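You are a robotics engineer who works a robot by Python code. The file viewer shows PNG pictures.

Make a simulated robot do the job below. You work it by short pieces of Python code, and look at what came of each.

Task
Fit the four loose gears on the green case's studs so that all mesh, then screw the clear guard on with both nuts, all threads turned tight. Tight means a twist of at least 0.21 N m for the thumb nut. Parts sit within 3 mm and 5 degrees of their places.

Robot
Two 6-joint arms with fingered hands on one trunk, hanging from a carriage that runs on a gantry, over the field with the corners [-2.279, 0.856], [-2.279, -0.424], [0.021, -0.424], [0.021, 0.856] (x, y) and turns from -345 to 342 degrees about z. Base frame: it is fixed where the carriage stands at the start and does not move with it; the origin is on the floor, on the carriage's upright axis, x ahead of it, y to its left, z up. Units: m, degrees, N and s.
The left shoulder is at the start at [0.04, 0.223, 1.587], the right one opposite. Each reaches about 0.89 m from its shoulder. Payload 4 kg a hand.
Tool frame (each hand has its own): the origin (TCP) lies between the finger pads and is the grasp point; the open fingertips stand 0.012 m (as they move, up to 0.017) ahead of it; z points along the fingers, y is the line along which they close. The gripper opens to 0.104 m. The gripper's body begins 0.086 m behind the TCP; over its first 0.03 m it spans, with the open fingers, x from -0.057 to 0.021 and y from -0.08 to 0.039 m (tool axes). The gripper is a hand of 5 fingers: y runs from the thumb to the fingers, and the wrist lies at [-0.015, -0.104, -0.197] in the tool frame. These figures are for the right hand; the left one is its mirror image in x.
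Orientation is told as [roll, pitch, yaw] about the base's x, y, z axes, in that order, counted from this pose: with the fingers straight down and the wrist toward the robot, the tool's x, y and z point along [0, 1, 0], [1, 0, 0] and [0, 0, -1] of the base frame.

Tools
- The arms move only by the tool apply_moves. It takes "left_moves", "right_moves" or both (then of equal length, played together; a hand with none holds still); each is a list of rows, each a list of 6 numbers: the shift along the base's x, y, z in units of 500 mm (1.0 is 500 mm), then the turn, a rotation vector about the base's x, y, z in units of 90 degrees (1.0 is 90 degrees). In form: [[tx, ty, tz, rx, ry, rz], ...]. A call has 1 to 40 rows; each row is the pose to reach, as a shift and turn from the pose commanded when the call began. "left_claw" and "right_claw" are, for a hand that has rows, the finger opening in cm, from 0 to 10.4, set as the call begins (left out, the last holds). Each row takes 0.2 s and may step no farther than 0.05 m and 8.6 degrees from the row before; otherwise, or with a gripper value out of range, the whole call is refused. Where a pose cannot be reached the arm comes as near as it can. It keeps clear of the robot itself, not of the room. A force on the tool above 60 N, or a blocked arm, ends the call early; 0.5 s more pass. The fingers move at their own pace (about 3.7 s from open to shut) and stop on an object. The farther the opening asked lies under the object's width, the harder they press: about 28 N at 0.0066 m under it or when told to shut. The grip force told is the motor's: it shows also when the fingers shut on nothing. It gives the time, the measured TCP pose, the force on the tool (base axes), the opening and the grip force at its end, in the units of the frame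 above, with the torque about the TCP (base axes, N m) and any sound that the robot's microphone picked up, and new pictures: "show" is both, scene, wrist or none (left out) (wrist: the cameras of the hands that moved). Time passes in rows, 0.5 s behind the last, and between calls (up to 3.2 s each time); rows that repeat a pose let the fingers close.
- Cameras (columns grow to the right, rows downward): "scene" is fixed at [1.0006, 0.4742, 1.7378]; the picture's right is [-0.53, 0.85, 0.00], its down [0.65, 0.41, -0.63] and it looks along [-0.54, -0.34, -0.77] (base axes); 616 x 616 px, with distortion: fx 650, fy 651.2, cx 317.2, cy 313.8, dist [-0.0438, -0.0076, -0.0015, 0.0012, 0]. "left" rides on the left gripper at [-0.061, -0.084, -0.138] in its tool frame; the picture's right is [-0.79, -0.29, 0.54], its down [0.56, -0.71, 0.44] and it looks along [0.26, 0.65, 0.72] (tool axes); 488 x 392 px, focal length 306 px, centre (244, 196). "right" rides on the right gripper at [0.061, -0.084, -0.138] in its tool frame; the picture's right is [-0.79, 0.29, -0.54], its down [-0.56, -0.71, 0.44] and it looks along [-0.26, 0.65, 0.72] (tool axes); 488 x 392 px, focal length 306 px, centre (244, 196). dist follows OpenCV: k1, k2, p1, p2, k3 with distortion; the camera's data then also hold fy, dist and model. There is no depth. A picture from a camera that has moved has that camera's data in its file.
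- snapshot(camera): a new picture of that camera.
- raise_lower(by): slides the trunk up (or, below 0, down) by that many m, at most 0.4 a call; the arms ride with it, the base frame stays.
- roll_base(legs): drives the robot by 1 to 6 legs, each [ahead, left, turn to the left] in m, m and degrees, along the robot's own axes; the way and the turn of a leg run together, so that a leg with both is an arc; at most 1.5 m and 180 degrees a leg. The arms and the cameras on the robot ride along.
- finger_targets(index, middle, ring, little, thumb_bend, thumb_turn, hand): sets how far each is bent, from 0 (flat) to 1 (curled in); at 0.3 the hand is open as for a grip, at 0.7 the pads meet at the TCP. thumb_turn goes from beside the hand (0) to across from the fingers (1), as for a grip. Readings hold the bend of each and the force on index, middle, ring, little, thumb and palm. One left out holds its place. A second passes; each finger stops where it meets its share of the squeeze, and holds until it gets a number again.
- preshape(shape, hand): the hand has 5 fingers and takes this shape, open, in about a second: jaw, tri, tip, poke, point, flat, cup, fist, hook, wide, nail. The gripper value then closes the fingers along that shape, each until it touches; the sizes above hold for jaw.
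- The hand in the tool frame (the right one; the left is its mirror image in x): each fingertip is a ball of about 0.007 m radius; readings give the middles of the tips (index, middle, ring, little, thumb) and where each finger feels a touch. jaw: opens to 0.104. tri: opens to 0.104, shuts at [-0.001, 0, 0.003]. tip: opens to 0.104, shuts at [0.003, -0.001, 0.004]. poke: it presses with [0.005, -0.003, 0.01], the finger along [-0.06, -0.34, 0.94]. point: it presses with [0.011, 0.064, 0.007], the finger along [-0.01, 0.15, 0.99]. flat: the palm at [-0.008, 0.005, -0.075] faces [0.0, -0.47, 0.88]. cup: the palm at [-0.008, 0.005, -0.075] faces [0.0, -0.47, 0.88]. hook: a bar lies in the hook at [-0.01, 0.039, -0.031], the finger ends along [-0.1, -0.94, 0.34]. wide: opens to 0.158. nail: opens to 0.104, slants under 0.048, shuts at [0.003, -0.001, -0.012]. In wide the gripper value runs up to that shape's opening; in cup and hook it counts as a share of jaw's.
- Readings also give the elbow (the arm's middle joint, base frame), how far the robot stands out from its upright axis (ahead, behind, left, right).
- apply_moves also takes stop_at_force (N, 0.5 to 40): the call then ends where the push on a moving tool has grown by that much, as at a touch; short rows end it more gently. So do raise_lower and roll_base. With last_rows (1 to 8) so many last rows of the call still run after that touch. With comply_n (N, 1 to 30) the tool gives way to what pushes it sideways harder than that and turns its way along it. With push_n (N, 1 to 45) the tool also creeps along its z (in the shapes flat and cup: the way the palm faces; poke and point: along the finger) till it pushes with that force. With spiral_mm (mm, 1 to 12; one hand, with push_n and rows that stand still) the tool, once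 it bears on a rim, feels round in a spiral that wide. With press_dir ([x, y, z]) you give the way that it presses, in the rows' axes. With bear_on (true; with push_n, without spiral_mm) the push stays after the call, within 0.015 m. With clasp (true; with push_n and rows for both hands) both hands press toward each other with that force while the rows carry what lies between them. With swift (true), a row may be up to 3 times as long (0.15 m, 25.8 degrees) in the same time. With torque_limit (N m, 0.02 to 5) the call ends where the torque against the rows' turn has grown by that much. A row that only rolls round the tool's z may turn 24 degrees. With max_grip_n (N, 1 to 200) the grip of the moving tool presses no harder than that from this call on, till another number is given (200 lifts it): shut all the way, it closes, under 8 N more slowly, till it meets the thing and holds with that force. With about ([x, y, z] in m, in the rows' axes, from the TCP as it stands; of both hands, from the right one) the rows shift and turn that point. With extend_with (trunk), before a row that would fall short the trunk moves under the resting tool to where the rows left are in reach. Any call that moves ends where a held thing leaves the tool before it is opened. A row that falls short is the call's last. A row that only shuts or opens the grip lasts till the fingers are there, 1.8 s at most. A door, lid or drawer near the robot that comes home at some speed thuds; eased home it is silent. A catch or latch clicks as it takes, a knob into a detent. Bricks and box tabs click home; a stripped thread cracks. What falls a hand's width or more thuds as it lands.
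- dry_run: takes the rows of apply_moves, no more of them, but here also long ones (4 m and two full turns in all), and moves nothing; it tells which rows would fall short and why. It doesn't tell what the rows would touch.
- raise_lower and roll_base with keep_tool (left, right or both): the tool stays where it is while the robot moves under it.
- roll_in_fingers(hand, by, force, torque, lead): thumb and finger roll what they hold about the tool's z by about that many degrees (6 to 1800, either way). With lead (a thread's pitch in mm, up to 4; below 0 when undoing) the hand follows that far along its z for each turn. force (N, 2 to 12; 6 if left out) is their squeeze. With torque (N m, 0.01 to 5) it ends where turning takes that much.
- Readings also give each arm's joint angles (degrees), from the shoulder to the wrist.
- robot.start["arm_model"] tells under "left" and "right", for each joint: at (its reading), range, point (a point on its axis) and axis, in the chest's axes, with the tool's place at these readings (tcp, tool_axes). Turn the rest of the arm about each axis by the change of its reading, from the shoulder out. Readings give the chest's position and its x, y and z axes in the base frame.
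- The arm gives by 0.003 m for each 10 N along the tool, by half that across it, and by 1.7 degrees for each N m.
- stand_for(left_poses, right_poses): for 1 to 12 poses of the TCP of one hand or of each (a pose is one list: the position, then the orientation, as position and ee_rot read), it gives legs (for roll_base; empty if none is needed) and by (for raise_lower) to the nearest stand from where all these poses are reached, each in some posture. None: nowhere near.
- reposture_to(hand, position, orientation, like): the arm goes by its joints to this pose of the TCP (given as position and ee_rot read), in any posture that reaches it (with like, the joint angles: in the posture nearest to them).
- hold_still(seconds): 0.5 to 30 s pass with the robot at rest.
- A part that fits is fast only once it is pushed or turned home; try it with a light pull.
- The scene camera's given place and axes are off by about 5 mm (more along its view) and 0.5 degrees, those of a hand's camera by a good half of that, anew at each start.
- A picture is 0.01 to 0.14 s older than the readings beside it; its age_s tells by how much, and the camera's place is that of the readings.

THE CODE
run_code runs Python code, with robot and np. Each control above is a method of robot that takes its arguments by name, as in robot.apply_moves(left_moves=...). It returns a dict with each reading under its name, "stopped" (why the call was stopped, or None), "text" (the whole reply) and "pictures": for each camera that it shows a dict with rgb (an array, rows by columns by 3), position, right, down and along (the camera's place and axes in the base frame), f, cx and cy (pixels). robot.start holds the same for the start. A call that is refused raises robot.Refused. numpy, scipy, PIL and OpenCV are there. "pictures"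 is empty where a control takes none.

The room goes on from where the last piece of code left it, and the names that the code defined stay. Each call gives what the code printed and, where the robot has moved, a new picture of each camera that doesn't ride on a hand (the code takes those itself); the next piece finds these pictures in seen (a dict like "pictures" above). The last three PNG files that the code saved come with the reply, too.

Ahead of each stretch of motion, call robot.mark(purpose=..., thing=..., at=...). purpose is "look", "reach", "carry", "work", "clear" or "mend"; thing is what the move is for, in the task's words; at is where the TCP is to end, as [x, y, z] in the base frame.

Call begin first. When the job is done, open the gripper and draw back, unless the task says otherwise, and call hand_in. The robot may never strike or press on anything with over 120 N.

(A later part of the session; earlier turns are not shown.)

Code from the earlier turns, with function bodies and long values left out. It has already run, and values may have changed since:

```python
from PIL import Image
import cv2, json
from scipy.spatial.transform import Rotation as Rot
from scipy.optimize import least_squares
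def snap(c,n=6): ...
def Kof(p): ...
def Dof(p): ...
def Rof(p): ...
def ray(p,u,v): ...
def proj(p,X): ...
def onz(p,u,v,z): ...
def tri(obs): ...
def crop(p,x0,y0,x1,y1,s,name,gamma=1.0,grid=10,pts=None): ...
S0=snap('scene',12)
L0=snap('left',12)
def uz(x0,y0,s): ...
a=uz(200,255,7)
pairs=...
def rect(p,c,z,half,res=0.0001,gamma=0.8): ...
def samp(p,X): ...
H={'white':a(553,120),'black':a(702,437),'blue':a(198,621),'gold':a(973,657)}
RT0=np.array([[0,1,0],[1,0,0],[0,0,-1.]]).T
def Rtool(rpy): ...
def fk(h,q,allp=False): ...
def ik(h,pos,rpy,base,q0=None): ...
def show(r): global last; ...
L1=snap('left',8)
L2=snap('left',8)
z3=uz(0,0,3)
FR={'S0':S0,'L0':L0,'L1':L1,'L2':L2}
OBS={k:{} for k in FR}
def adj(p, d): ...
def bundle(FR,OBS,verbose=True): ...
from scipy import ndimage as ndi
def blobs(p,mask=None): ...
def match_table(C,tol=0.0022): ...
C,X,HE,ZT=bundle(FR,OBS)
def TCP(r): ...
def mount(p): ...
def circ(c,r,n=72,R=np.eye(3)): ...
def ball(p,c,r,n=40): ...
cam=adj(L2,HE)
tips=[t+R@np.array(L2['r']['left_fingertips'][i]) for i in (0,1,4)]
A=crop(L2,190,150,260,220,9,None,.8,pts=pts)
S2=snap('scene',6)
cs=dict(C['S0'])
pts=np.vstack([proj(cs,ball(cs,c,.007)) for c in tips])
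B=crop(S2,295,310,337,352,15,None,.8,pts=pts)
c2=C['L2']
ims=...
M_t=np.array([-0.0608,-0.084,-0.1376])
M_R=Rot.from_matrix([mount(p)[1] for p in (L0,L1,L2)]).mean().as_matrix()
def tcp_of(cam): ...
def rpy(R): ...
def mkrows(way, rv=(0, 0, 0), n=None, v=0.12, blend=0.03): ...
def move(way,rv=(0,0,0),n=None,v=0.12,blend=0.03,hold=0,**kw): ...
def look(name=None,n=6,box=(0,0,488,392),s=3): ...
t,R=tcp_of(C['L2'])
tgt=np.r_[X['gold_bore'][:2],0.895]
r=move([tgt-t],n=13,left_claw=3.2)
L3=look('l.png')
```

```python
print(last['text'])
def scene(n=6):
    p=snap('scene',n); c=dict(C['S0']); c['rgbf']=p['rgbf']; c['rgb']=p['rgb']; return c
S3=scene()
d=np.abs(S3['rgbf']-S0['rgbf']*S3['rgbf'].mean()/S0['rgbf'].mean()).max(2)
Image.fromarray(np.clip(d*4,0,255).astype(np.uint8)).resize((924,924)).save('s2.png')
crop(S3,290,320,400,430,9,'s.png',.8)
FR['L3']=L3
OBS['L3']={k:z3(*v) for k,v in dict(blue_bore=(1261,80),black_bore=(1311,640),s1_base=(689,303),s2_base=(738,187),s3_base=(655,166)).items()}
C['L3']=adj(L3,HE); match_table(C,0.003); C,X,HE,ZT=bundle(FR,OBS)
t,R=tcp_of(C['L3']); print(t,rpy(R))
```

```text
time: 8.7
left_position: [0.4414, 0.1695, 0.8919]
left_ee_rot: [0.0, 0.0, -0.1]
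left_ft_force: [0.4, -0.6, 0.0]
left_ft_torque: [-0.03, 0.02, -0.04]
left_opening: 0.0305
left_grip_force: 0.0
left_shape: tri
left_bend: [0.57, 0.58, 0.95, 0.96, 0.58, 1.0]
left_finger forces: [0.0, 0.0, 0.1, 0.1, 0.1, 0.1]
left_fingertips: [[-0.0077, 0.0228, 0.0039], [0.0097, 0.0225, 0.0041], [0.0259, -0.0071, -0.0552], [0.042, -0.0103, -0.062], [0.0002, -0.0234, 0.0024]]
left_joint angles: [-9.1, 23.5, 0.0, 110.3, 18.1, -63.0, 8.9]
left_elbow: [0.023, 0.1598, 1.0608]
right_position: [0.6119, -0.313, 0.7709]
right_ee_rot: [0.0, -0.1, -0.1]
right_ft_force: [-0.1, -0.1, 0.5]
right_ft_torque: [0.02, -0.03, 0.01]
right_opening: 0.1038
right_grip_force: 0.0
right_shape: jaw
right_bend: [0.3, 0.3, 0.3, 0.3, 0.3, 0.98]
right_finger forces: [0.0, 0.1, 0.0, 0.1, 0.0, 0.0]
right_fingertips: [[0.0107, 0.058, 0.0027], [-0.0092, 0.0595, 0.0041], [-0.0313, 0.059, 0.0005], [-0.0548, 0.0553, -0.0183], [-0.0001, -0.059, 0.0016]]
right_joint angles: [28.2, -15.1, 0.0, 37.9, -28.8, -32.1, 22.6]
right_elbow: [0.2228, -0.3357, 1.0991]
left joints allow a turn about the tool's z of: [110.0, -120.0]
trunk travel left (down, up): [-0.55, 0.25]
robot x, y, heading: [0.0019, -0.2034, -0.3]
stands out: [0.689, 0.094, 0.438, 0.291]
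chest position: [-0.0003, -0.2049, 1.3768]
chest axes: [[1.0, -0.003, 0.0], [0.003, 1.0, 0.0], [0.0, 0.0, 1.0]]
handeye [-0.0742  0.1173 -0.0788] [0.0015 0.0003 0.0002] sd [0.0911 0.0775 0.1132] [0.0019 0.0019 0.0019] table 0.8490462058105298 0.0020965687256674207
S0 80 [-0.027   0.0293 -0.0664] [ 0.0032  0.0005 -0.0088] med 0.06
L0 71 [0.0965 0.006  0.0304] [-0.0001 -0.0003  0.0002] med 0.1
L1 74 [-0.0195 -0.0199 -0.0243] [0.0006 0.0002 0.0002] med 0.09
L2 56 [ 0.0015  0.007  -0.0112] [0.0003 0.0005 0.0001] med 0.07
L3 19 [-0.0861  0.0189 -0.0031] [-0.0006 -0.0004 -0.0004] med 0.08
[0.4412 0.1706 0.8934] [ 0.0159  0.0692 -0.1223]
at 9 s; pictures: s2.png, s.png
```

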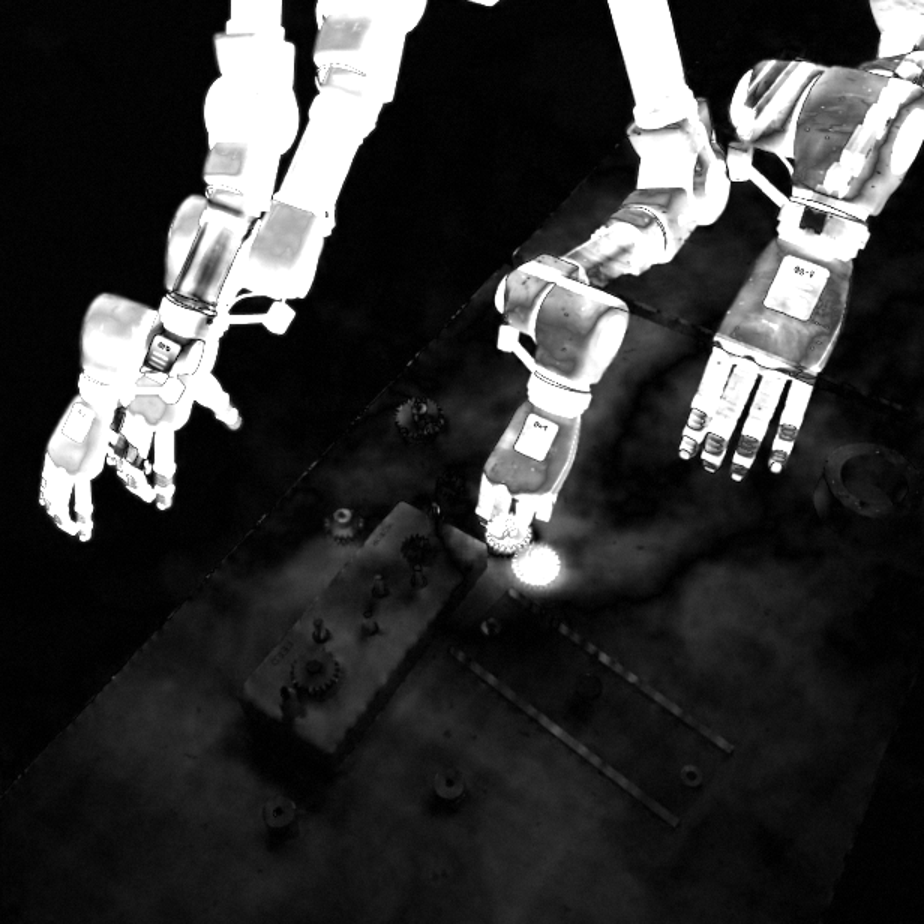

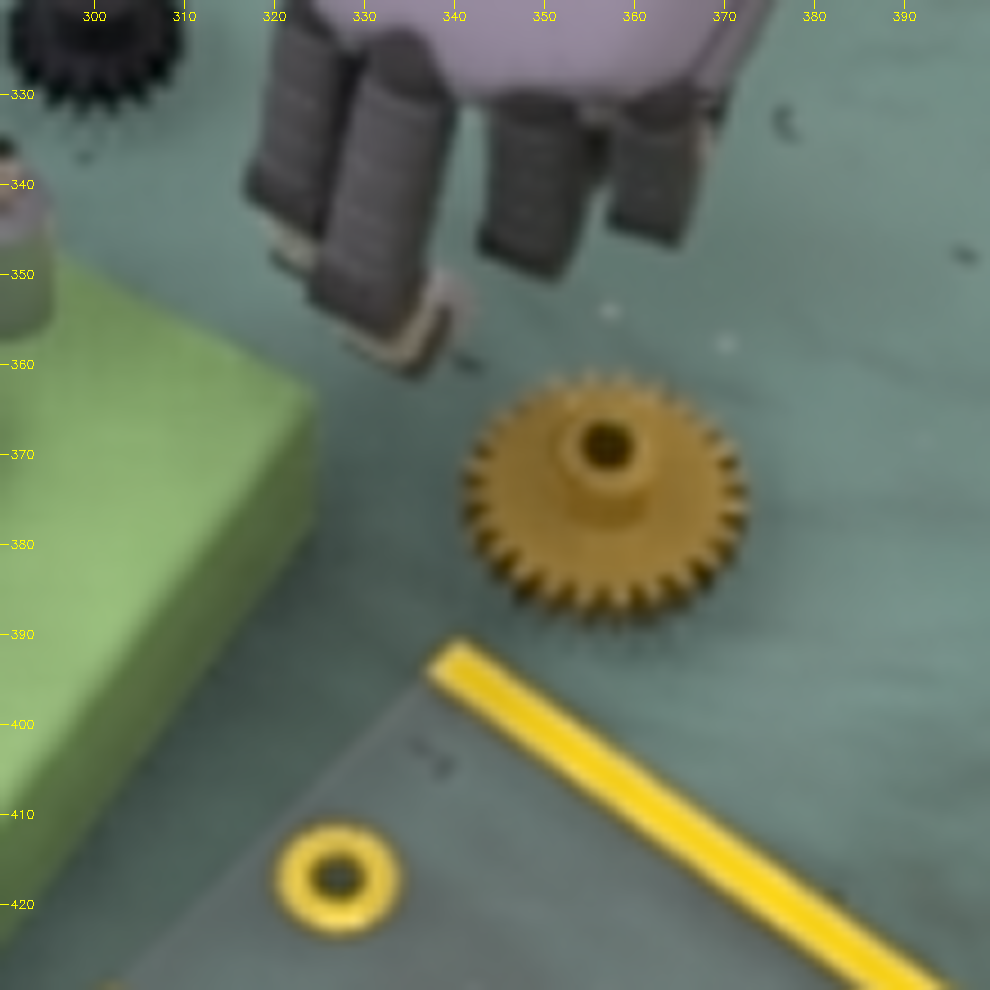

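```python
g=onz(C['S0'],*uz(290,320,9)(607,446),ZT+.0222); print(g, X['gold_bore'])
robot.mark(purpose='reach',thing='gold gear',at=[float(g[0]),float(g[1]),0.872])
d=np.r_[g[:2],0.890]-t
r=move([[0.002,0.028,0],d],n=6)
L4=look('l.png')
```

```text
[0.4603 0.2166 0.8712] [0.4407 0.1704 0.8719]
t 10.2 stopped: None | pos [0.4599, 0.2163, 0.8888] rot [-0.1, 0.0, -0.1] F [-0.1, -0.9, 0.1] T [0.04, -0.01, 0.0] open 0.0305 grip 0.1 ff [0.0, 0.2, 0.1, 0.1, 0.0, 0.0]
    {"left joints allow a turn about the tool's z of": [110.0, -130.0]}
at 10 s; pictures: scene, l.png
```

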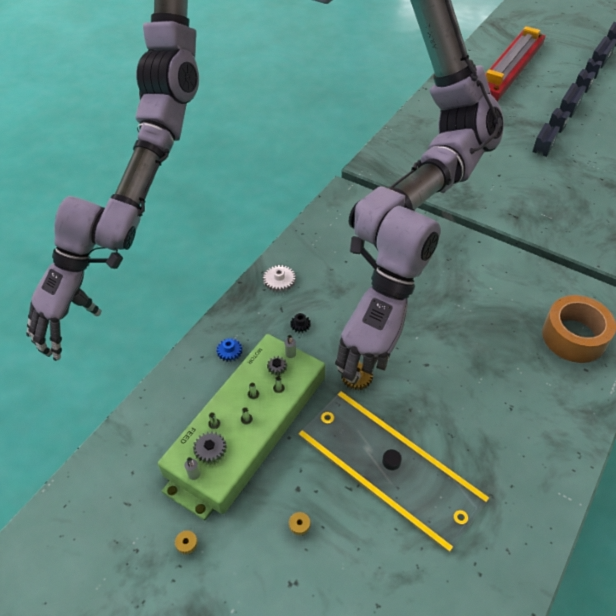

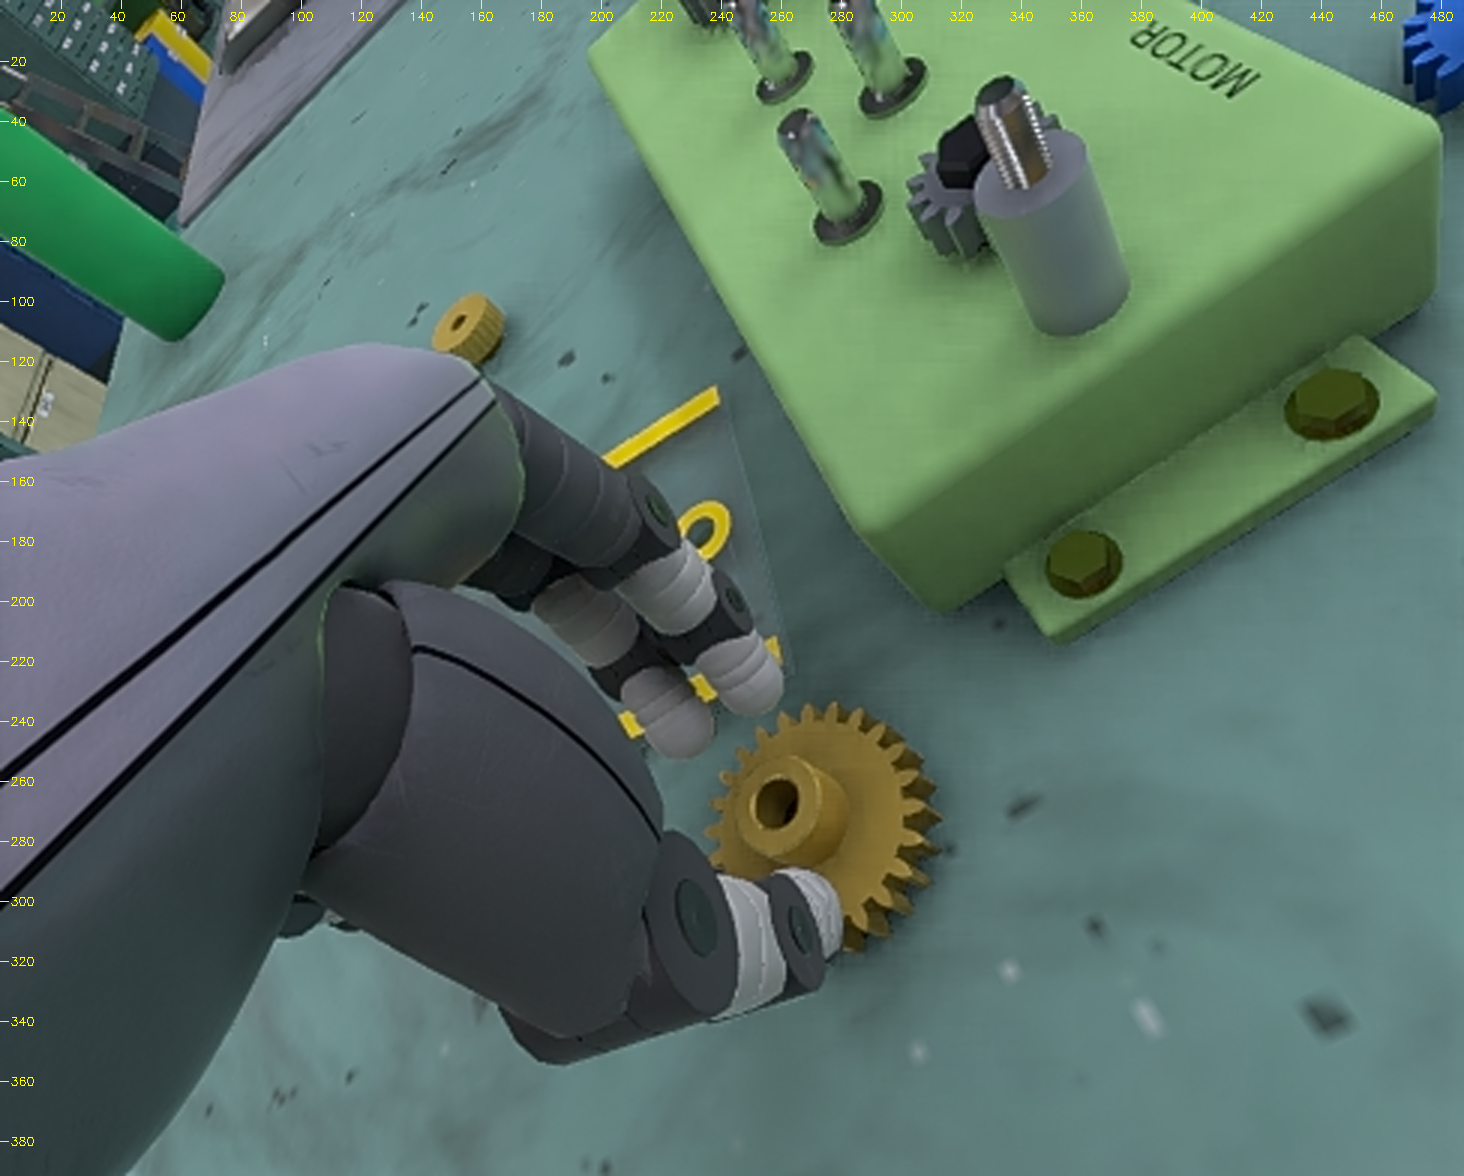

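```python
FR['L4']=L4
OBS['L4']={k:z3(*v) for k,v in dict(s1_base=(848,210),s2_base=(893,85),s3_base=(784,76),nutB=(459,323),postM_top=(997,91)).items()}
C['L4']=adj(L4,HE); match_table(C,0.003); C,X,HE,ZT=bundle(FR,OBS)
t,R=tcp_of(C['L4']); print(t,rpy(R)); print(last['left_fingertips'])
cam=C['L4']
tips=[t+R@np.array(last['left_fingertips'][i]) for i in (0,1,4)]
pts=np.vstack([proj(cam,ball(cam,c,.007)) for c in tips])
g4=onz(cam,*z3(776,801),ZT+.022); print(g4, R.T@(g4-t), onz(C['S0'],*uz(290,320,9)(607,446),ZT+.022))
crop(L4,200,200,325,330,9,'l.png',.8,pts=np.vstack([pts,proj(cam,circ(g4,.01)),proj(cam,circ(g4,.0048)),proj(cam,circ(g4-[0,0,.012],.026))]))
crop(L4,250,15,385,120,9,'s.png',.8)
```

```text
handeye [-0.0536  0.1095 -0.0968] [0.0015 0.0003 0.0002] sd [0.0893 0.075  0.1119] [0.0019 0.0019 0.0019] table 0.8490417641481288 0.002034505901554877
S0 80 [-0.0255  0.0332 -0.0675] [ 0.0032  0.0006 -0.009 ] med 0.07
L0 73 [ 0.0845 -0.0023  0.0517] [-0.0002 -0.0002  0.0002] med 0.09
L1 73 [-0.0393 -0.0158 -0.0064] [0.0004 0.0002 0.0002] med 0.09
L2 55 [-0.0218  0.0126  0.0047] [0.0001 0.0005 0.0002] med 0.08
L3 28 [-0.0579  0.0109  0.0171] [-0.0007 -0.0002 -0.0003] med 0.1
L4 22 [ 0.0291  0.0058 -0.077 ] [ 0.0006 -0.0003 -0.0003] med 0.06
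[0.46   0.2155 0.8892] [-0.0497  0.0552 -0.149 ]
[[-0.0077, 0.0228, 0.0039], [0.0097, 0.0225, 0.0041], [0.0259, -0.0071, -0.0552], [0.042, -0.0103, -0.062], [0.0002, -0.0234, 0.0024]]
[0.4612 0.2172 0.871 ] [0.0017 0.0012 0.0181] [0.4602 0.2167 0.871 ]
at 10 s; pictures: l.png, s.png
```

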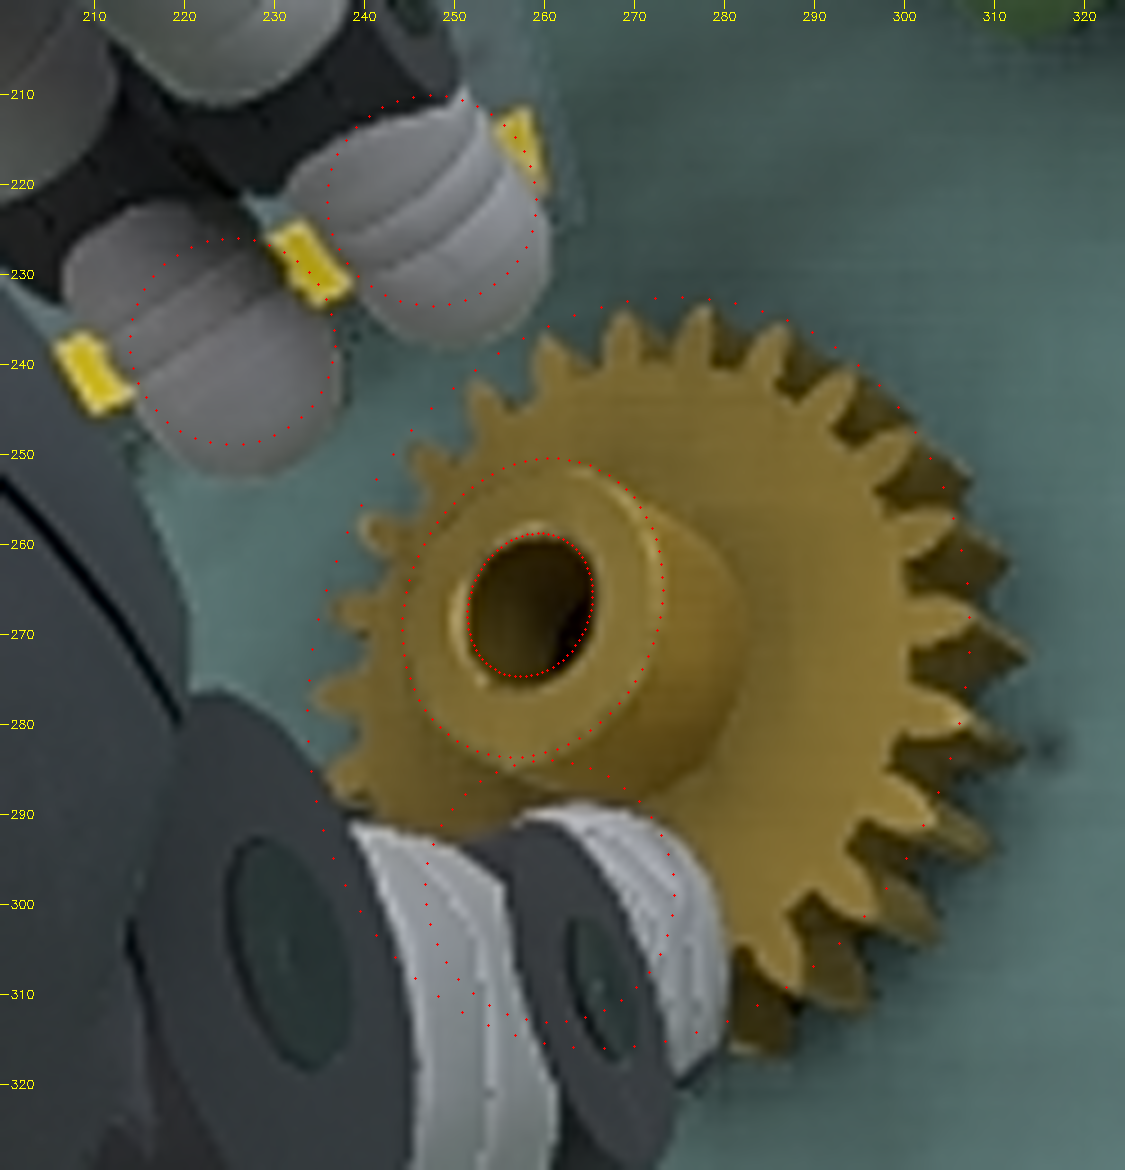

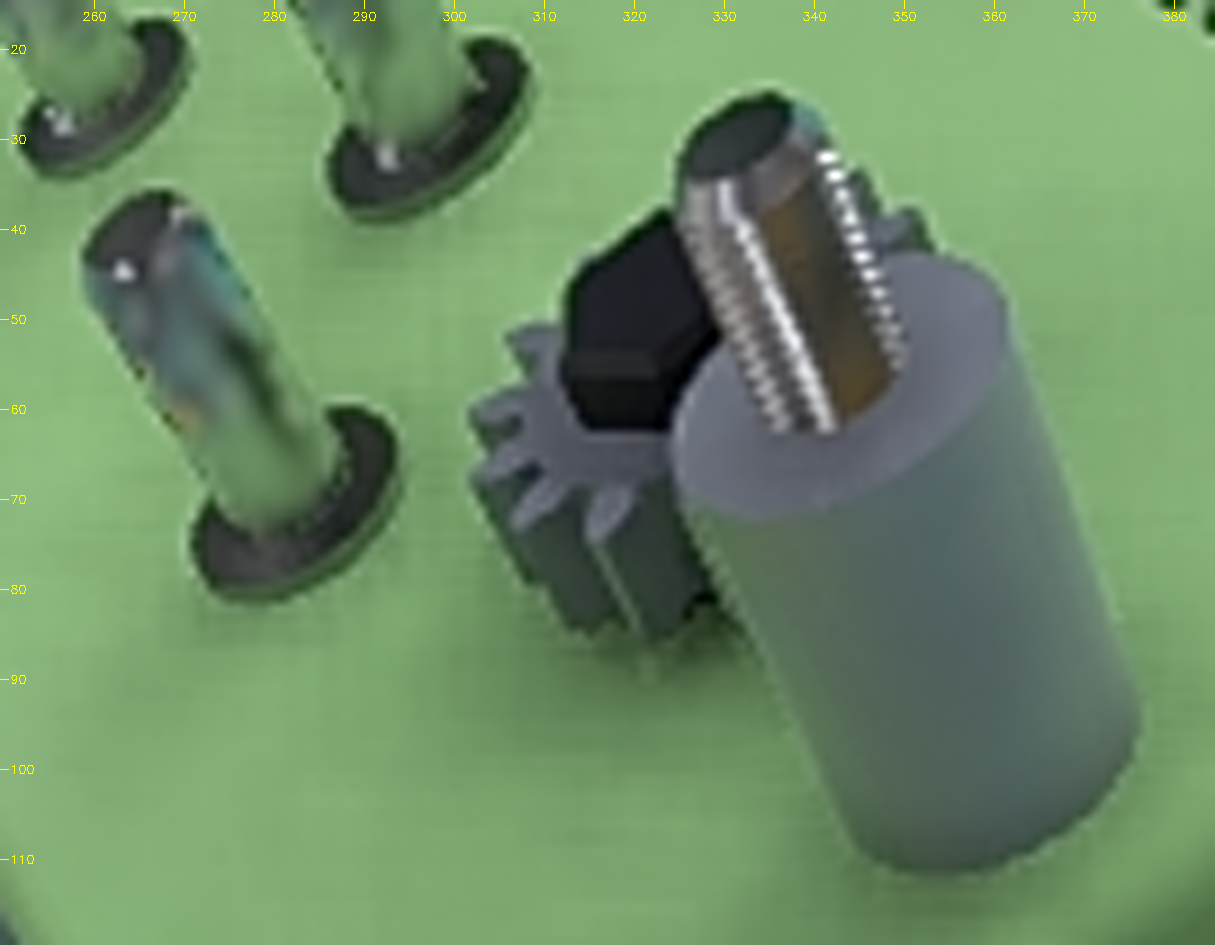

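```python
zs=[-.003,-.007,-.011,-.014,-.016,-.017,-.018,-.0187,-.0194]
rows=[[.0012*min(1,(i+1)/3)/.5,.0004*min(1,(i+1)/3)/.5,z/.5,0,0,0] for i,z in enumerate(zs)]
r=show(robot.apply_moves(left_moves=rows,stop_at_force=2.5))
print(r['left_fingertips'])
L5=look('l.png',box=(170,160,340,340),s=6)
```

```text
t 12.8 stopped: stopped in row 9 (left hand): the force on the tool changed by as much as was asked; the commanded pose now lies on the row's line, as far along as the tool got | pos [0.4609, 0.2167, 0.8719] rot [0.0, 0.0, -0.1] F [0.1, 0.3, 0.5] T [0.0, 0.02, -0.01] open 0.0324 grip 0.2 ff [0.0, 0.1, 0.0, 0.0, 0.1, 0.1]
    {"left joints allow a turn about the tool's z of": [120.0, -150.0], 'stopped in row 9 (left hand)': "the force on the tool changed by as much as was asked; the commanded pose now lies on the row's line, as far along as the tool got"}
[[-0.0077, 0.0234, 0.0024], [0.0097, 0.0225, 0.0041], [0.0259, -0.0071, -0.0552], [0.042, -0.0103, -0.062], [0.0002, -0.0234, 0.0024]]
at 13 s; pictures: scene, l.png
```

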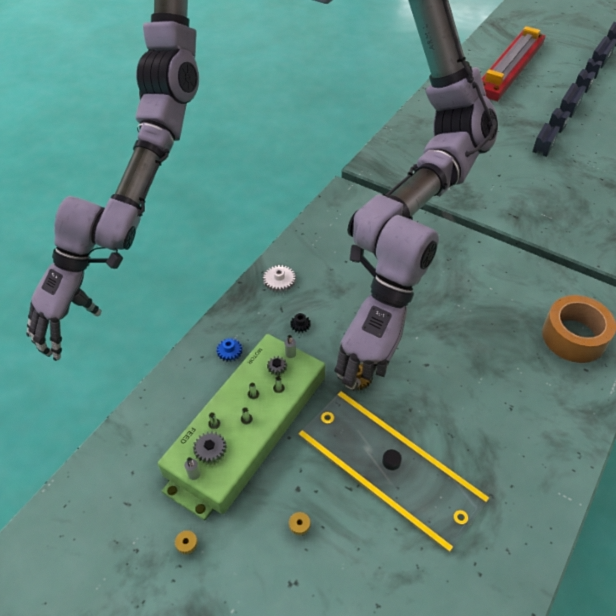

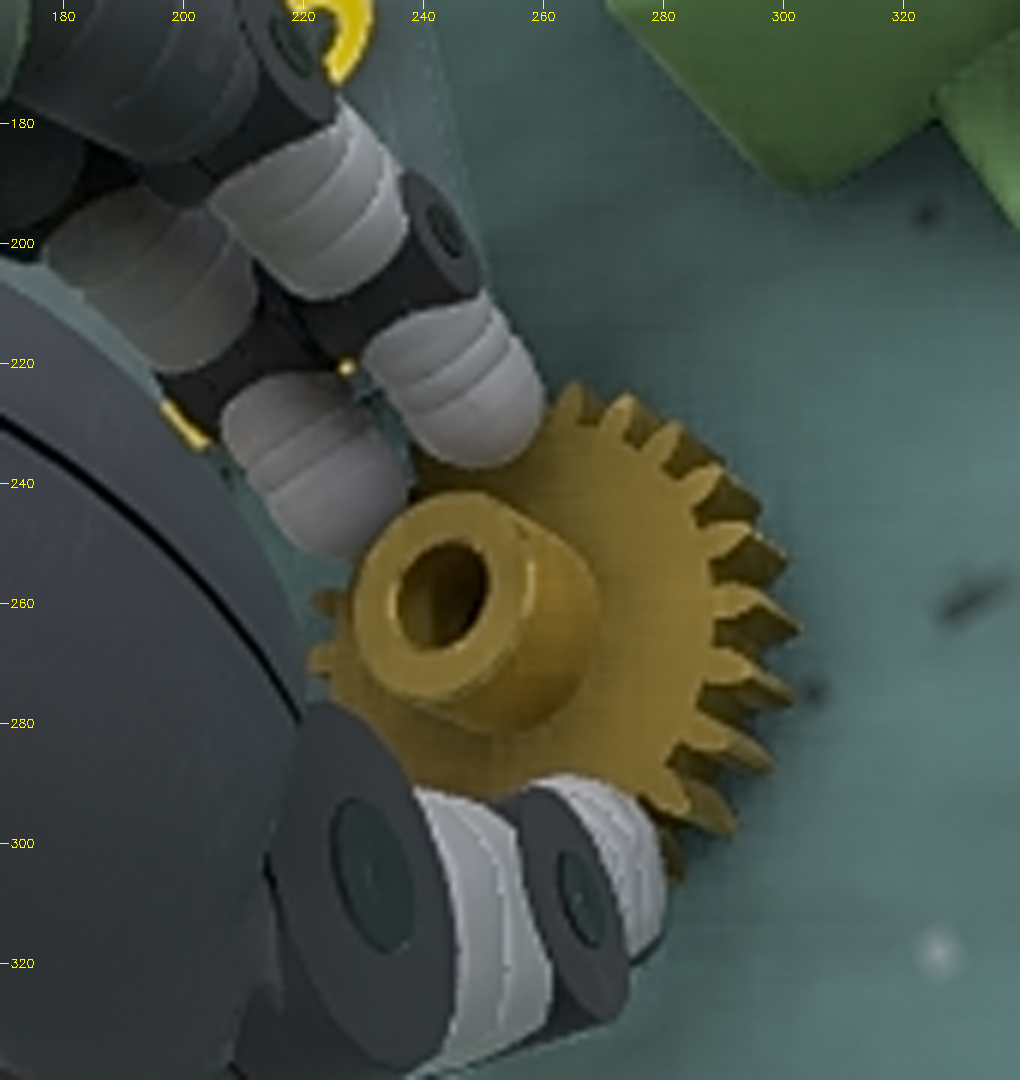

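```python
Z=[0,0,0,0,0,0]
r=show(robot.apply_moves(left_moves=[Z],left_claw=0,max_grip_n=12))
print(r['left_fingertips'])
L6=look('l.png',box=(170,160,340,340),s=6)
```

```text
t 14.1 stopped: None | pos [0.4606, 0.2168, 0.8722] rot [0.0, 0.1, -0.1] F [-1.1, -0.4, 1.4] T [0.02, 0.02, 0.0] open 0.0164 grip 7.0 ff [1.8, 1.3, 0.1, 0.0, 4.3, 0.1]
    {'left_mean force': [-0.14, -0.05, 1.26], 'left_touch': [[-0.0046, 0.012, 0.0038], [0.0065, 0.0093, 0.0051], None, None, [-0.0009, -0.0105, 0.0054]], 'right_mean force': [0.17, 0.2, -0.09], "left joints allow a turn about the tool's z of": [120.0, -150.0]}
[[-0.0064, 0.0151, 0.0032], [0.0103, 0.0136, 0.004], [0.0261, -0.0071, -0.0572], [0.0422, -0.01, -0.0644], [-0.0002, -0.0142, 0.0031]]
at 14 s; pictures: scene, l.png
```

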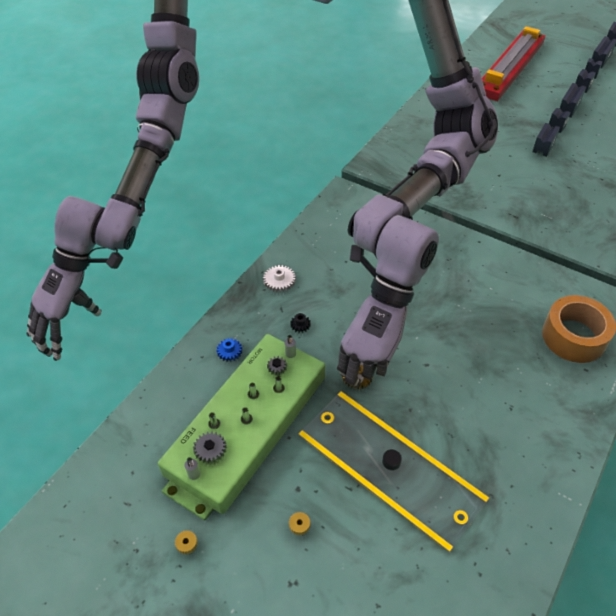

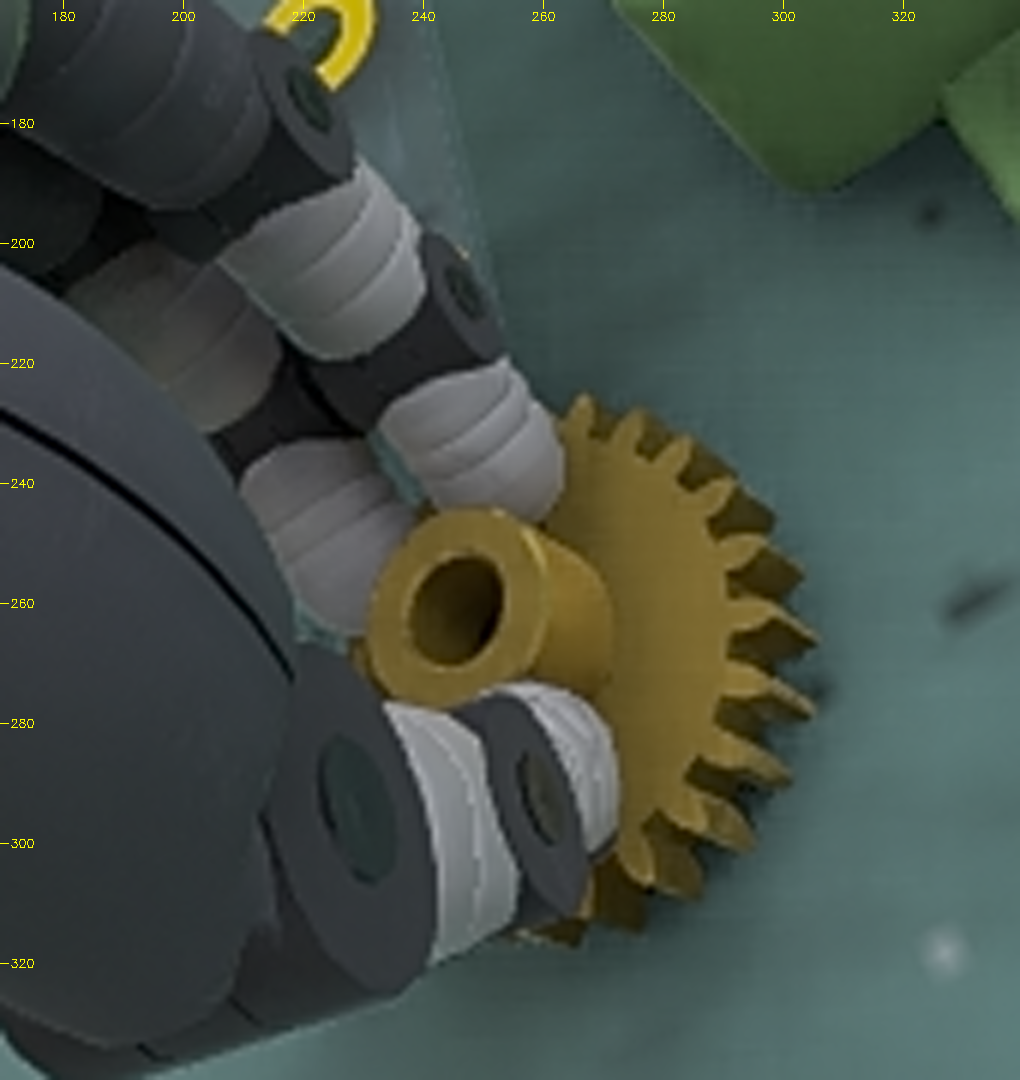

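```python
from scipy.optimize import minimize
from matplotlib.path import Path as MPath
```

```text
Traceback (most recent call last):
  File "code18", line 3, in <module>
    from matplotlib.path import Path as MPath
ModuleNotFoundError: No module named 'matplotlib'
at 14 s; pictures: none, as the robot has not moved
```

```python
from scipy.optimize import minimize
def grads(p,sig=0.6):
    key=('gr',sig,id(p['rgbf']))
    if key not in GC:
        a_=np.sqrt(p['rgbf']+8).astype(np.float32); U=cv2.resize(a_,None,fx=3,fy=3,interpolation=cv2.INTER_CUBIC); U=cv2.GaussianBlur(U,(0,0),3*sig*.6)
        if len(GC)>14: GC.pop(next(iter(GC)))
        GC[key]=(cv2.Sobel(U,-1,1,0,ksize=3)*3/8,cv2.Sobel(U,-1,0,1,ksize=3)*3/8,p['rgbf'])
    return GC[key][:2]
GC={}
def bil(A,uv):
    x=np.clip(uv[:,0]*3+1,0,A.shape[1]-1.001); y=np.clip(uv[:,1]*3+1,0,A.shape[0]-1.001); i=y.astype(int); j=x.astype(int); fy=(y-i)[:,None]; fx=(x-j)[:,None]
    return A[i,j]*(1-fx)*(1-fy)+A[i,j+1]*fx*(1-fy)+A[i+1,j]*(1-fx)*fy+A[i+1,j+1]*fx*fy
def escore(cam,Xp,Tp,sig=.6):
    uv=proj(cam,Xp); tt=proj(cam,Xp+Tp*1e-4)-uv; tt/=np.linalg.norm(tt,axis=1,keepdims=True)+1e-12
    gx,gy=grads(cam,sig); g_=bil(gx,uv)*tt[:,1:]-bil(gy,uv)*tt[:,:1]
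    return (np.sum(g_*g_,1)+.01)**.3
def gear_outline(N):
    Pp=[];Tt=[]; rr=N-2.5
    prof=[(rr,1.4),(N-.3,1.2),(N+1.8,.42)]
    for k in range(N):
        th=2*np.pi*k/N; e=np.array([np.cos(th),np.sin(th),0]); f=np.array([-e[1],e[0],0])
        for s in (1,-1):
            for (r0,w0),(r1,w1) in zip(prof[:-1],prof[1:]):
                for u in (.3,.8):
                    Pp.append(e*(r0+u*(r1-r0))+s*f*(w0+u*(w1-w0))); t_=e*(r1-r0)+s*f*(w1-w0); Tt.append(t_/np.linalg.norm(t_))
        Pp.append(e*(N+1.8)); Tt.append(f)
        for u in (.42,.58):
            t2=th+2*np.pi*u/N; Pp.append(rr*np.array([np.cos(t2),np.sin(t2),0])); Tt.append(np.array([-np.sin(t2),np.cos(t2),0]))
    return np.array(Pp)/1000,np.array(Tt)
def ring(r,z,n):
    c=circ([0,0,z],r,n); return c,np.stack([-c[:,1],c[:,0],0*c[:,0]],1)/r
def in_gear(Q,N,hub=True):
    r=np.hypot(Q[...,0],Q[...,1])*1000; th=np.arctan2(Q[...,1],Q[...,0]); z=Q[...,2]*1000
    w=np.abs((th*N/(2*np.pi)+.5)%1-.5)*2*np.pi/N*r
    disc=(z>0)&(z<10)&((r<N-2.5)|((r<N+1.8)&(w<np.interp(r,[N-2.5,N-.3,N+1.8],[1.4,1.2,.42]))))
    return disc|((z>0)&(z<(21.5 if hub else 15))&(r<(10 if hub else 7.5)))
def gear_model(N,camloc,hub=True):
    Pp,Tt=gear_outline(N); L=[(Pp+[0,0,.010],Tt),(Pp,Tt)]
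    if hub: L+=[ring(.0098,.022,60),ring(.0049,.0218,60),ring(.010,.010,40)]
    Pp=np.vstack([x[0] for x in L]); Tt=np.vstack([x[1] for x in L])
    d=camloc-Pp; d/=np.linalg.norm(d,axis=1,keepdims=True); s=np.arange(.0006,.04,.0003)
    occ=in_gear(Pp[:,None]+d[:,None]*s[None,:,None],N,hub).any(1)
    return Pp[~occ],Tt[~occ]
def polymask(polys):
    m=np.zeros((392,488),np.uint8)
    for pl in polys: cv2.fillPoly(m,[np.round(np.array(pl)).astype(np.int32)],1)
    return cv2.dilate(m,np.ones((5,5),np.uint8))>0
z6=uz(170,160,6)
BODY=[(0,150),(110,114),(135,113),(162,123),(212,158),(228,180)]
HM_closed=polymask([BODY+[z6(440,230),z6(510,355),z6(567,470),z6(548,520),z6(480,500),z6(410,525),z6(365,600),z6(345,660),z6(385,705),z6(520,682),z6(590,700),z6(622,780),z6(610,860),z6(580,915),z6(430,965),z6(390,1000),(185,357),(135,330),(110,315),(50,391),(0,391)]])
HM_open=polymask([BODY+[(250,197),(262,225),(255,238),(240,236),(236,250),(222,254),(222,276),(240,290),(272,289),(282,305),(275,331),(185,357),(135,330),(110,315),(50,391),(0,391)]])
def unmasked(cam,Xw,mask):
    uv=proj(cam,Xw); h,w=cam['rgb'].shape[:2]; ok=(uv[:,0]>2)&(uv[:,0]<w-3)&(uv[:,1]>2)&(uv[:,1]<h-3)&((Xw-cam['position'])@cam['along']>.02)
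    if mask is not None: ok[ok]=~mask[uv[ok,1].round().astype(int),uv[ok,0].round().astype(int)]
    return ok
def gpose(x):
    # x: bottom centre given through the disc's top centre (mm), tilt rx, ry, phase (deg)
    R=Rot.from_rotvec(np.radians([x[3],x[4],0])).as_matrix()@Rot.from_euler('z',x[5],degrees=True).as_matrix()
    return x[:3]/1000-R@[0,0,.010],R
def fit_gear(cams,N,x0,free=(0,1,2,3,4,5),masks=None,hub=True,search=2.,occl=None):
    x=np.array(x0,float); masks=masks or [None]*len(cams); free=list(free)
    def build(x):
        t,R=gpose(x); out=[]
        for cam,m in zip(cams,masks):
            Pp,Tt=gear_model(N,R.T@(cam['position']-t),hub); W=Pp@R.T+t; ok=unmasked(cam,W,m)
            if occl is not None: ok&=~occl(cam,W)
            out.append((Pp[ok],Tt[ok]))
        return out
    def sc(x,Mo,sig):
        t,R=gpose(x); return np.mean([escore(cam,Pp@R.T+t,Tt@R.T,sig).mean() for cam,(Pp,Tt) in zip(cams,Mo)])
    Mo=build(x)
    if search is not None:
        gs=np.arange(-search,search+.01,.67) if (0 in free and search>0) else [0]
        cand=[x+[dx,dy,0,0,0,ph] for dx in gs for dy in gs for ph in (np.arange(10)-4.5)*36/N]
        x=max(cand,key=lambda c:sc(c,Mo,.9))
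    for it in range(2):
        Mo=build(x)
        def f(v): y=x.copy(); y[free]+=v; return -sc(y,Mo,.6)
        n=len(free); s=minimize(f,np.zeros(n),method='Nelder-Mead',options=dict(initial_simplex=np.vstack([np.zeros(n),np.eye(n)*.6]),xatol=.01,fatol=1e-6,maxfev=900))
        x[free]+=s.x
    t,R=gpose(x); return x,-s.fun,[proj(cam,Pp@R.T+t) for cam,(Pp,Tt) in zip(cams,Mo)]
x,s,pp=fit_gear([C['L4']],24,[461.2,217.2,859,0,0,0],masks=[HM_open]); print('gold L4',x,s)
A=crop(L4,220,220,320,330,7,None,.8,pts=pp[0])
c6=adj(L6,HE)
x6,s,pp=fit_gear([c6],24,[461,216.5,859,0,0,x[5]],masks=[HM_closed]); print('gold L6',x6,s)
B=crop(L6,220,215,320,325,7,None,.8,pts=pp[0]); Image.fromarray(np.hstack([A,B])).save('l.png')
xm,s,pp=fit_gear([C['L1'],C['S0']],14,[539,114.5,904,0,0,0],free=(0,1,2,5),hub=False,search=1.4); print('motor',xm,s)
A=crop(L1,345,220,385,260,16,None,.8,pts=pp[0])
xf,s,pp=fit_gear([C['L1'],C['S0'],C['L0'],C['L2']],22,[709.5,113,904,0,0,0],free=(0,1,2,5),hub=False,search=1.4); print('feed',xf,s)
B=crop(L1,290,140,330,180,16,None,.8,pts=pp[0]); Image.fromarray(np.hstack([A,B])).save('s.png')
for k in X:
    if not k.startswith('t_'): print(k,X[k])
```

```text
gold L4 [459.5295 216.4214 861.15     0.2795   0.3106   6.7383] 1.6979229502758053
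gold L6 [457.2056 216.8783 861.4081   0.9131   0.2508   7.661 ] 1.8490328625688004
motor [539.4067 114.2749 904.6435   0.       0.      -0.2433] 1.4062438909351815
feed [709.564  112.9426 904.8202   0.       0.      -3.9366] 1.5502374804021617
black_bore [0.4184 0.0784 0.8715]
blue_bore [0.5305 0.0075 0.872 ]
boltL [0.4771 0.1424 0.8594]
boltR [0.4776 0.0901 0.8578]
feedhex [0.7099 0.1128 0.9093]
gold_bore [0.4408 0.1706 0.8719]
motorhex [0.5394 0.1144 0.9088]
nutA [0.8286 0.158  0.8657]
nutB [0.7226 0.2752 0.8653]
postF_sh [0.7529 0.1167 0.9233]
postF_top [0.7521 0.1168 0.938 ]
postM_top [0.5045 0.1162 0.9383]
ring1 [0.5536 0.2171 0.8539]
ring2 [0.5914 0.4623 0.854 ]
s1_base [0.5695 0.1377 0.8946]
s1_top [0.5691 0.1375 0.9199]
s2_base [0.5994 0.1107 0.8944]
s2_top [0.5991 0.1106 0.9202]
s3_base [0.6405 0.1276 0.8946]
s3_top [0.6404 0.127  0.9194]
s4_base [0.673  0.0918 0.8943]
s4_top [0.6729 0.0917 0.9197]
speck [0.6135 0.1843 0.849 ]
speck2 [0.6769 0.2422 0.849 ]
speck3 [0.6658 0.2668 0.849 ]
at 14 s; pictures: l.png, s.png
```

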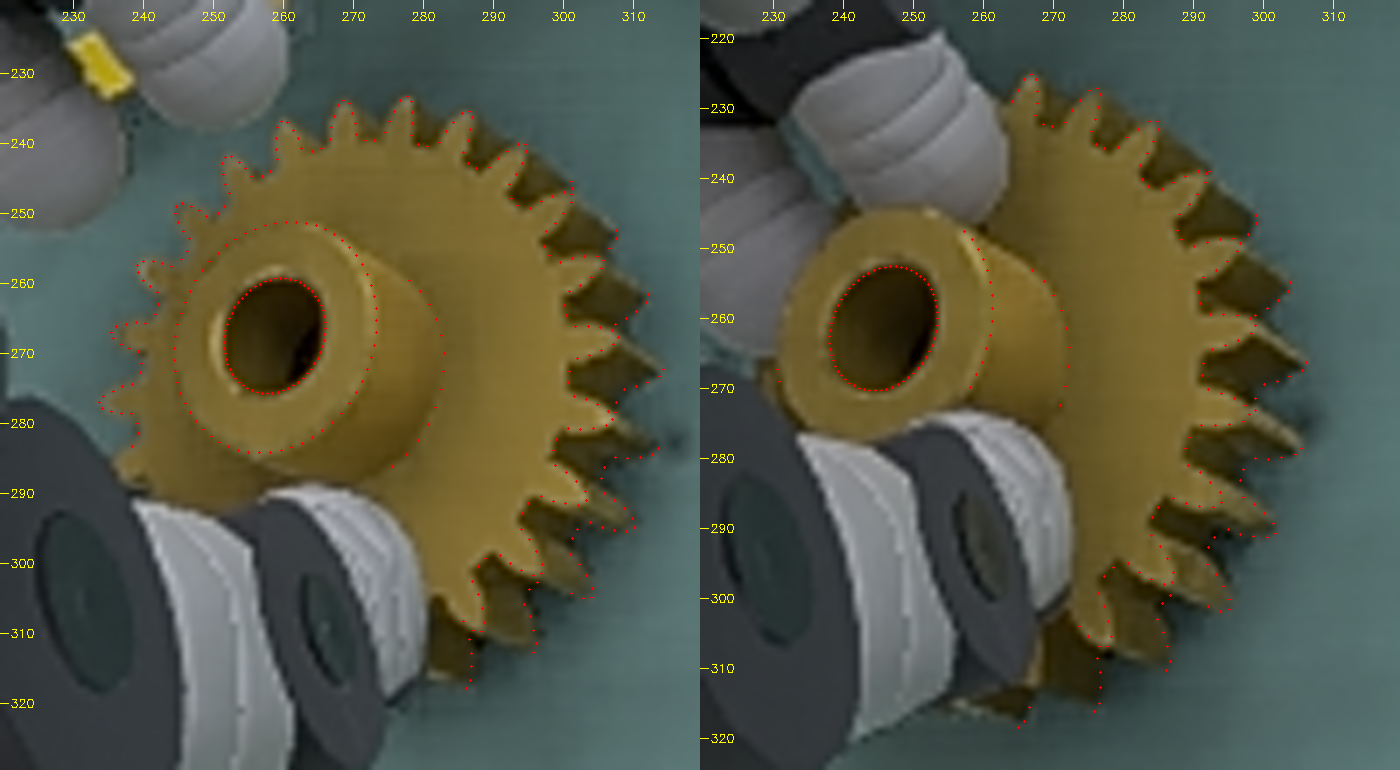

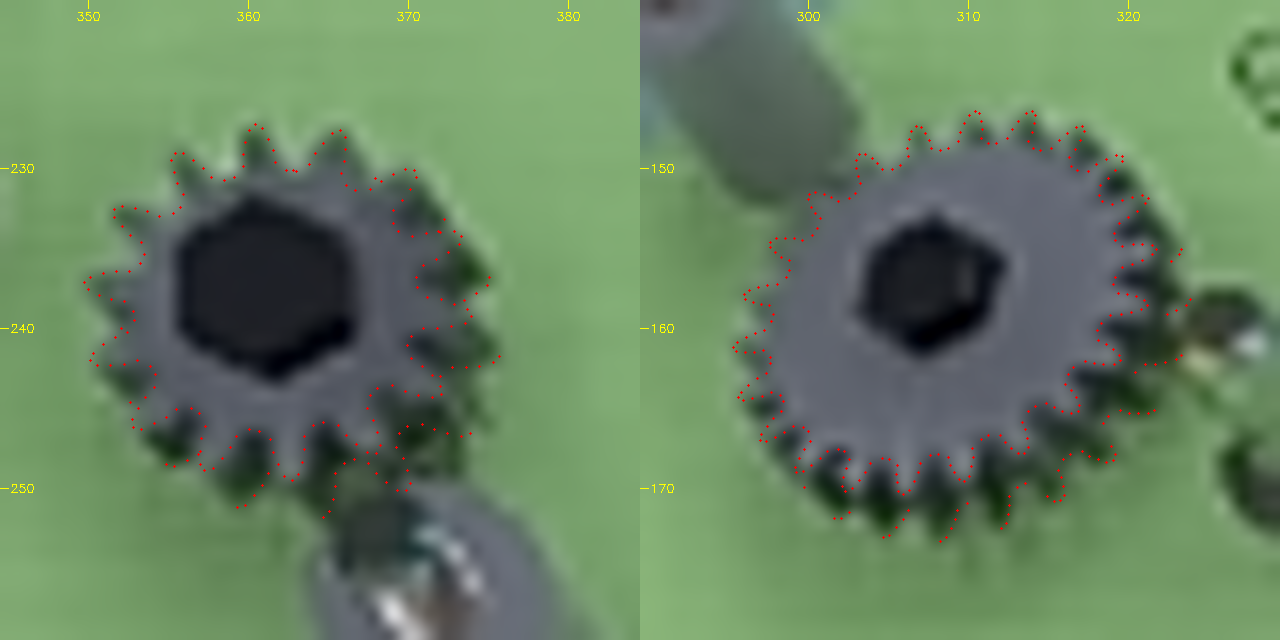

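```python
SH=np.array([-2.5,1.4,1.2,1.8,.42,9.8,4.9,10.,22.])
def gear_outline(N,sh=None):
    sh=SH if sh is None else sh
    rr=N+sh[0]; prof=[(rr,sh[1]),(N-.3,sh[2]),(N+sh[3],sh[4])]; Pp=[];Tt=[]
    for s in (1,-1):
        for (r0,w0),(r1,w1) in zip(prof[:-1],prof[1:]):
            for u in (.3,.8):
                Pp.append([r0+u*(r1-r0),s*(w0+u*(w1-w0)),0]); t_=np.array([r1-r0,s*(w1-w0),0]); Tt.append(t_/np.linalg.norm(t_))
    Pp.append([N+sh[3],0,0]); Tt.append([0,1,0])
    for u in (.42,.58):
        t2=2*np.pi*u/N; Pp.append([rr*np.cos(t2),rr*np.sin(t2),0]); Tt.append([-np.sin(t2),np.cos(t2),0])
    Rs=Rot.from_rotvec(np.outer(2*np.pi*np.arange(N)/N,[0,0,1])).as_matrix()
    return np.einsum('kij,nj->kni',Rs,np.array(Pp)).reshape(-1,3)/1000,np.einsum('kij,nj->kni',Rs,np.array(Tt)).reshape(-1,3)
def gear_all(N,hub=True,sh=None):
    sh=SH if sh is None else sh
    Pp,Tt=gear_outline(N,sh); L=[(Pp+[0,0,.010],Tt),(Pp,Tt)]
    if hub: L+=[ring(sh[5]/1000,sh[8]/1000,60),ring(sh[6]/1000,sh[8]/1000-.0002,60),ring(sh[7]/1000,.010,40)]
    return np.vstack([x[0] for x in L]),np.vstack([x[1] for x in L])
def gear_vis(N,camloc,hub=True):
    Pp,Tt=gear_all(N,hub); d=camloc-Pp; d/=np.linalg.norm(d,axis=1,keepdims=True); s=np.arange(.0008,.04,.0003)
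    return ~in_gear(Pp[:,None]+d[:,None]*s[None,:,None],N,hub).any(1)
def gear_model(N,camloc,hub=True):
    Pp,Tt=gear_all(N,hub); v=gear_vis(N,camloc,hub); return Pp[v],Tt[v]
GX={}
for k,N,fs in (('blue',20,['L1','L2','L3','S0']),('black',16,['L1','L2','L3','S0']),('gold',24,['L1','L2','S0'])):
    GX[k],s,pp=fit_gear([C[f] for f in fs],N,np.r_[X[k+'_bore'][:2]*1000,859.3,0,0,0],free=(0,1,2,5),search=0); print(k,GX[k],s)
w=onz(C['S0'],*H['white'],ZT+.0225)
GX['white'],s,pp=fit_gear([C['S0']],28,np.r_[w[:2]*1000,859.4,0,0,0],free=(0,1,5),search=.7); print(GX['white'],w)
zd=np.mean([GX[k][2] for k in ('blue','black','gold')])
cam=C['L4']; x0,s,pp=fit_gear([cam],24,[460.4,217,zd,0,0,6.7],free=(0,1,5),masks=[HM_open],search=None)
t_,R_=gpose(x0); vis=gear_vis(24,R_.T@(cam['position']-t_))&unmasked(cam,gear_all(24)[0]@R_.T+t_,HM_open)
def f(v):
    x=x0.copy(); x[[0,1,5]]+=v[:3]; Pp,Tt=gear_all(24,True,SH+v[3:]); t_,R_=gpose(x); return -escore(cam,Pp[vis]@R_.T+t_,Tt[vis]@R_.T).mean()
s=minimize(f,np.zeros(12),method='Nelder-Mead',options=dict(initial_simplex=np.vstack([np.zeros(12),np.eye(12)*.2]),maxfev=3000,xatol=.005,adaptive=True)); print(s.x,s.fun)
SH=SH+s.x[3:]; print(SH)
x,s,pp=fit_gear([C['L4']],24,x0,masks=[HM_open],search=None); print('gold L4',x,s)
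for k,N,f_ in (('blue',20,'L3'),('black',16,'L3'),('gold',24,'L2')): print(k,fit_gear([C[f_]],N,GX[k],search=None)[:2])
x6,s,pp=fit_gear([c6],24,x6,masks=[HM_closed],search=None); print('gold L6',x6,s)
```

```text
blue [530.4173   7.6418 859.139    0.       0.       5.3826] 1.8194842687561081
black [418.3949  78.7994 859.6969   0.       0.       0.7876] 1.4676439275495174
gold [440.7225 170.5832 859.1884   0.       0.       7.4468] 1.7258303933376247
[350.1868 -12.3676 859.4      0.       0.      -2.6496] [ 0.3499 -0.0126  0.8715]
[-0.0389  0.014   0.1284  0.0292  0.223   0.3395 -0.0015  0.1552  0.2326  0.1324 -0.0951  0.4044] -1.7880366203761275
[-2.4708  1.623   1.5395  1.7985  0.5752 10.0326  5.0324  9.9049 22.4044]
gold L4 [460.5355 217.118  859.2036   0.309   -0.1652   6.6377] 1.7843001757369659
blue (array([530.3184,   7.6781, 859.1277,  -0.0115,   0.0701,   5.4249]), np.float64(2.1492885657501124))
black (array([418.4185,  78.7398, 859.38  ,   0.0511,   0.0585,   0.8758]), np.float64(1.5613710827701497))
gold (array([440.7536, 170.6191, 859.0766,   0.2506,  -0.1862,   7.4882]), np.float64(1.9386204438484258))
gold L6 [458.2716 217.5395 859.5251   0.6551  -0.2088   7.3983] 1.9941359492468542
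at 14 s; pictures: none, as the robot has not moved
```

```python
ST={i:np.r_[(X['s%d_base'%i][:2]*.6+X['s%d_top'%i][:2]*.4),.8945] for i in (1,2,3,4)}
gb,_=gpose(x6)
d=np.r_[ST[1][:2],.9285]-gb; print(d)
robot.mark(purpose='carry',thing='gold gear',at=[.571,.137,.917])
r=move([[0,0,d[2]+.004],[d[0],d[1],d[2]+.012],d],blend=.04)
L7=look('l.png')
```

```text
[ 0.1111 -0.08    0.079 ]
t 16.8 stopped: None | pos [0.571, 0.1364, 0.9502] rot [0.0, 0.1, -0.1] F [0.0, -0.2, -0.6] T [0.01, -0.02, 0.0] open 0.0141 grip 12.1 ff [6.2, 5.4, 0.0, 0.0, 10.2, 0.0]
    {'left_touch': [[-0.0042, 0.0112, 0.0042], [0.0056, 0.0099, 0.0031], None, None, [-0.0009, -0.0074, 0.0035]], "left joints allow a turn about the tool's z of": [110.0, -150.0]}
at 17 s; pictures: scene, l.png
```

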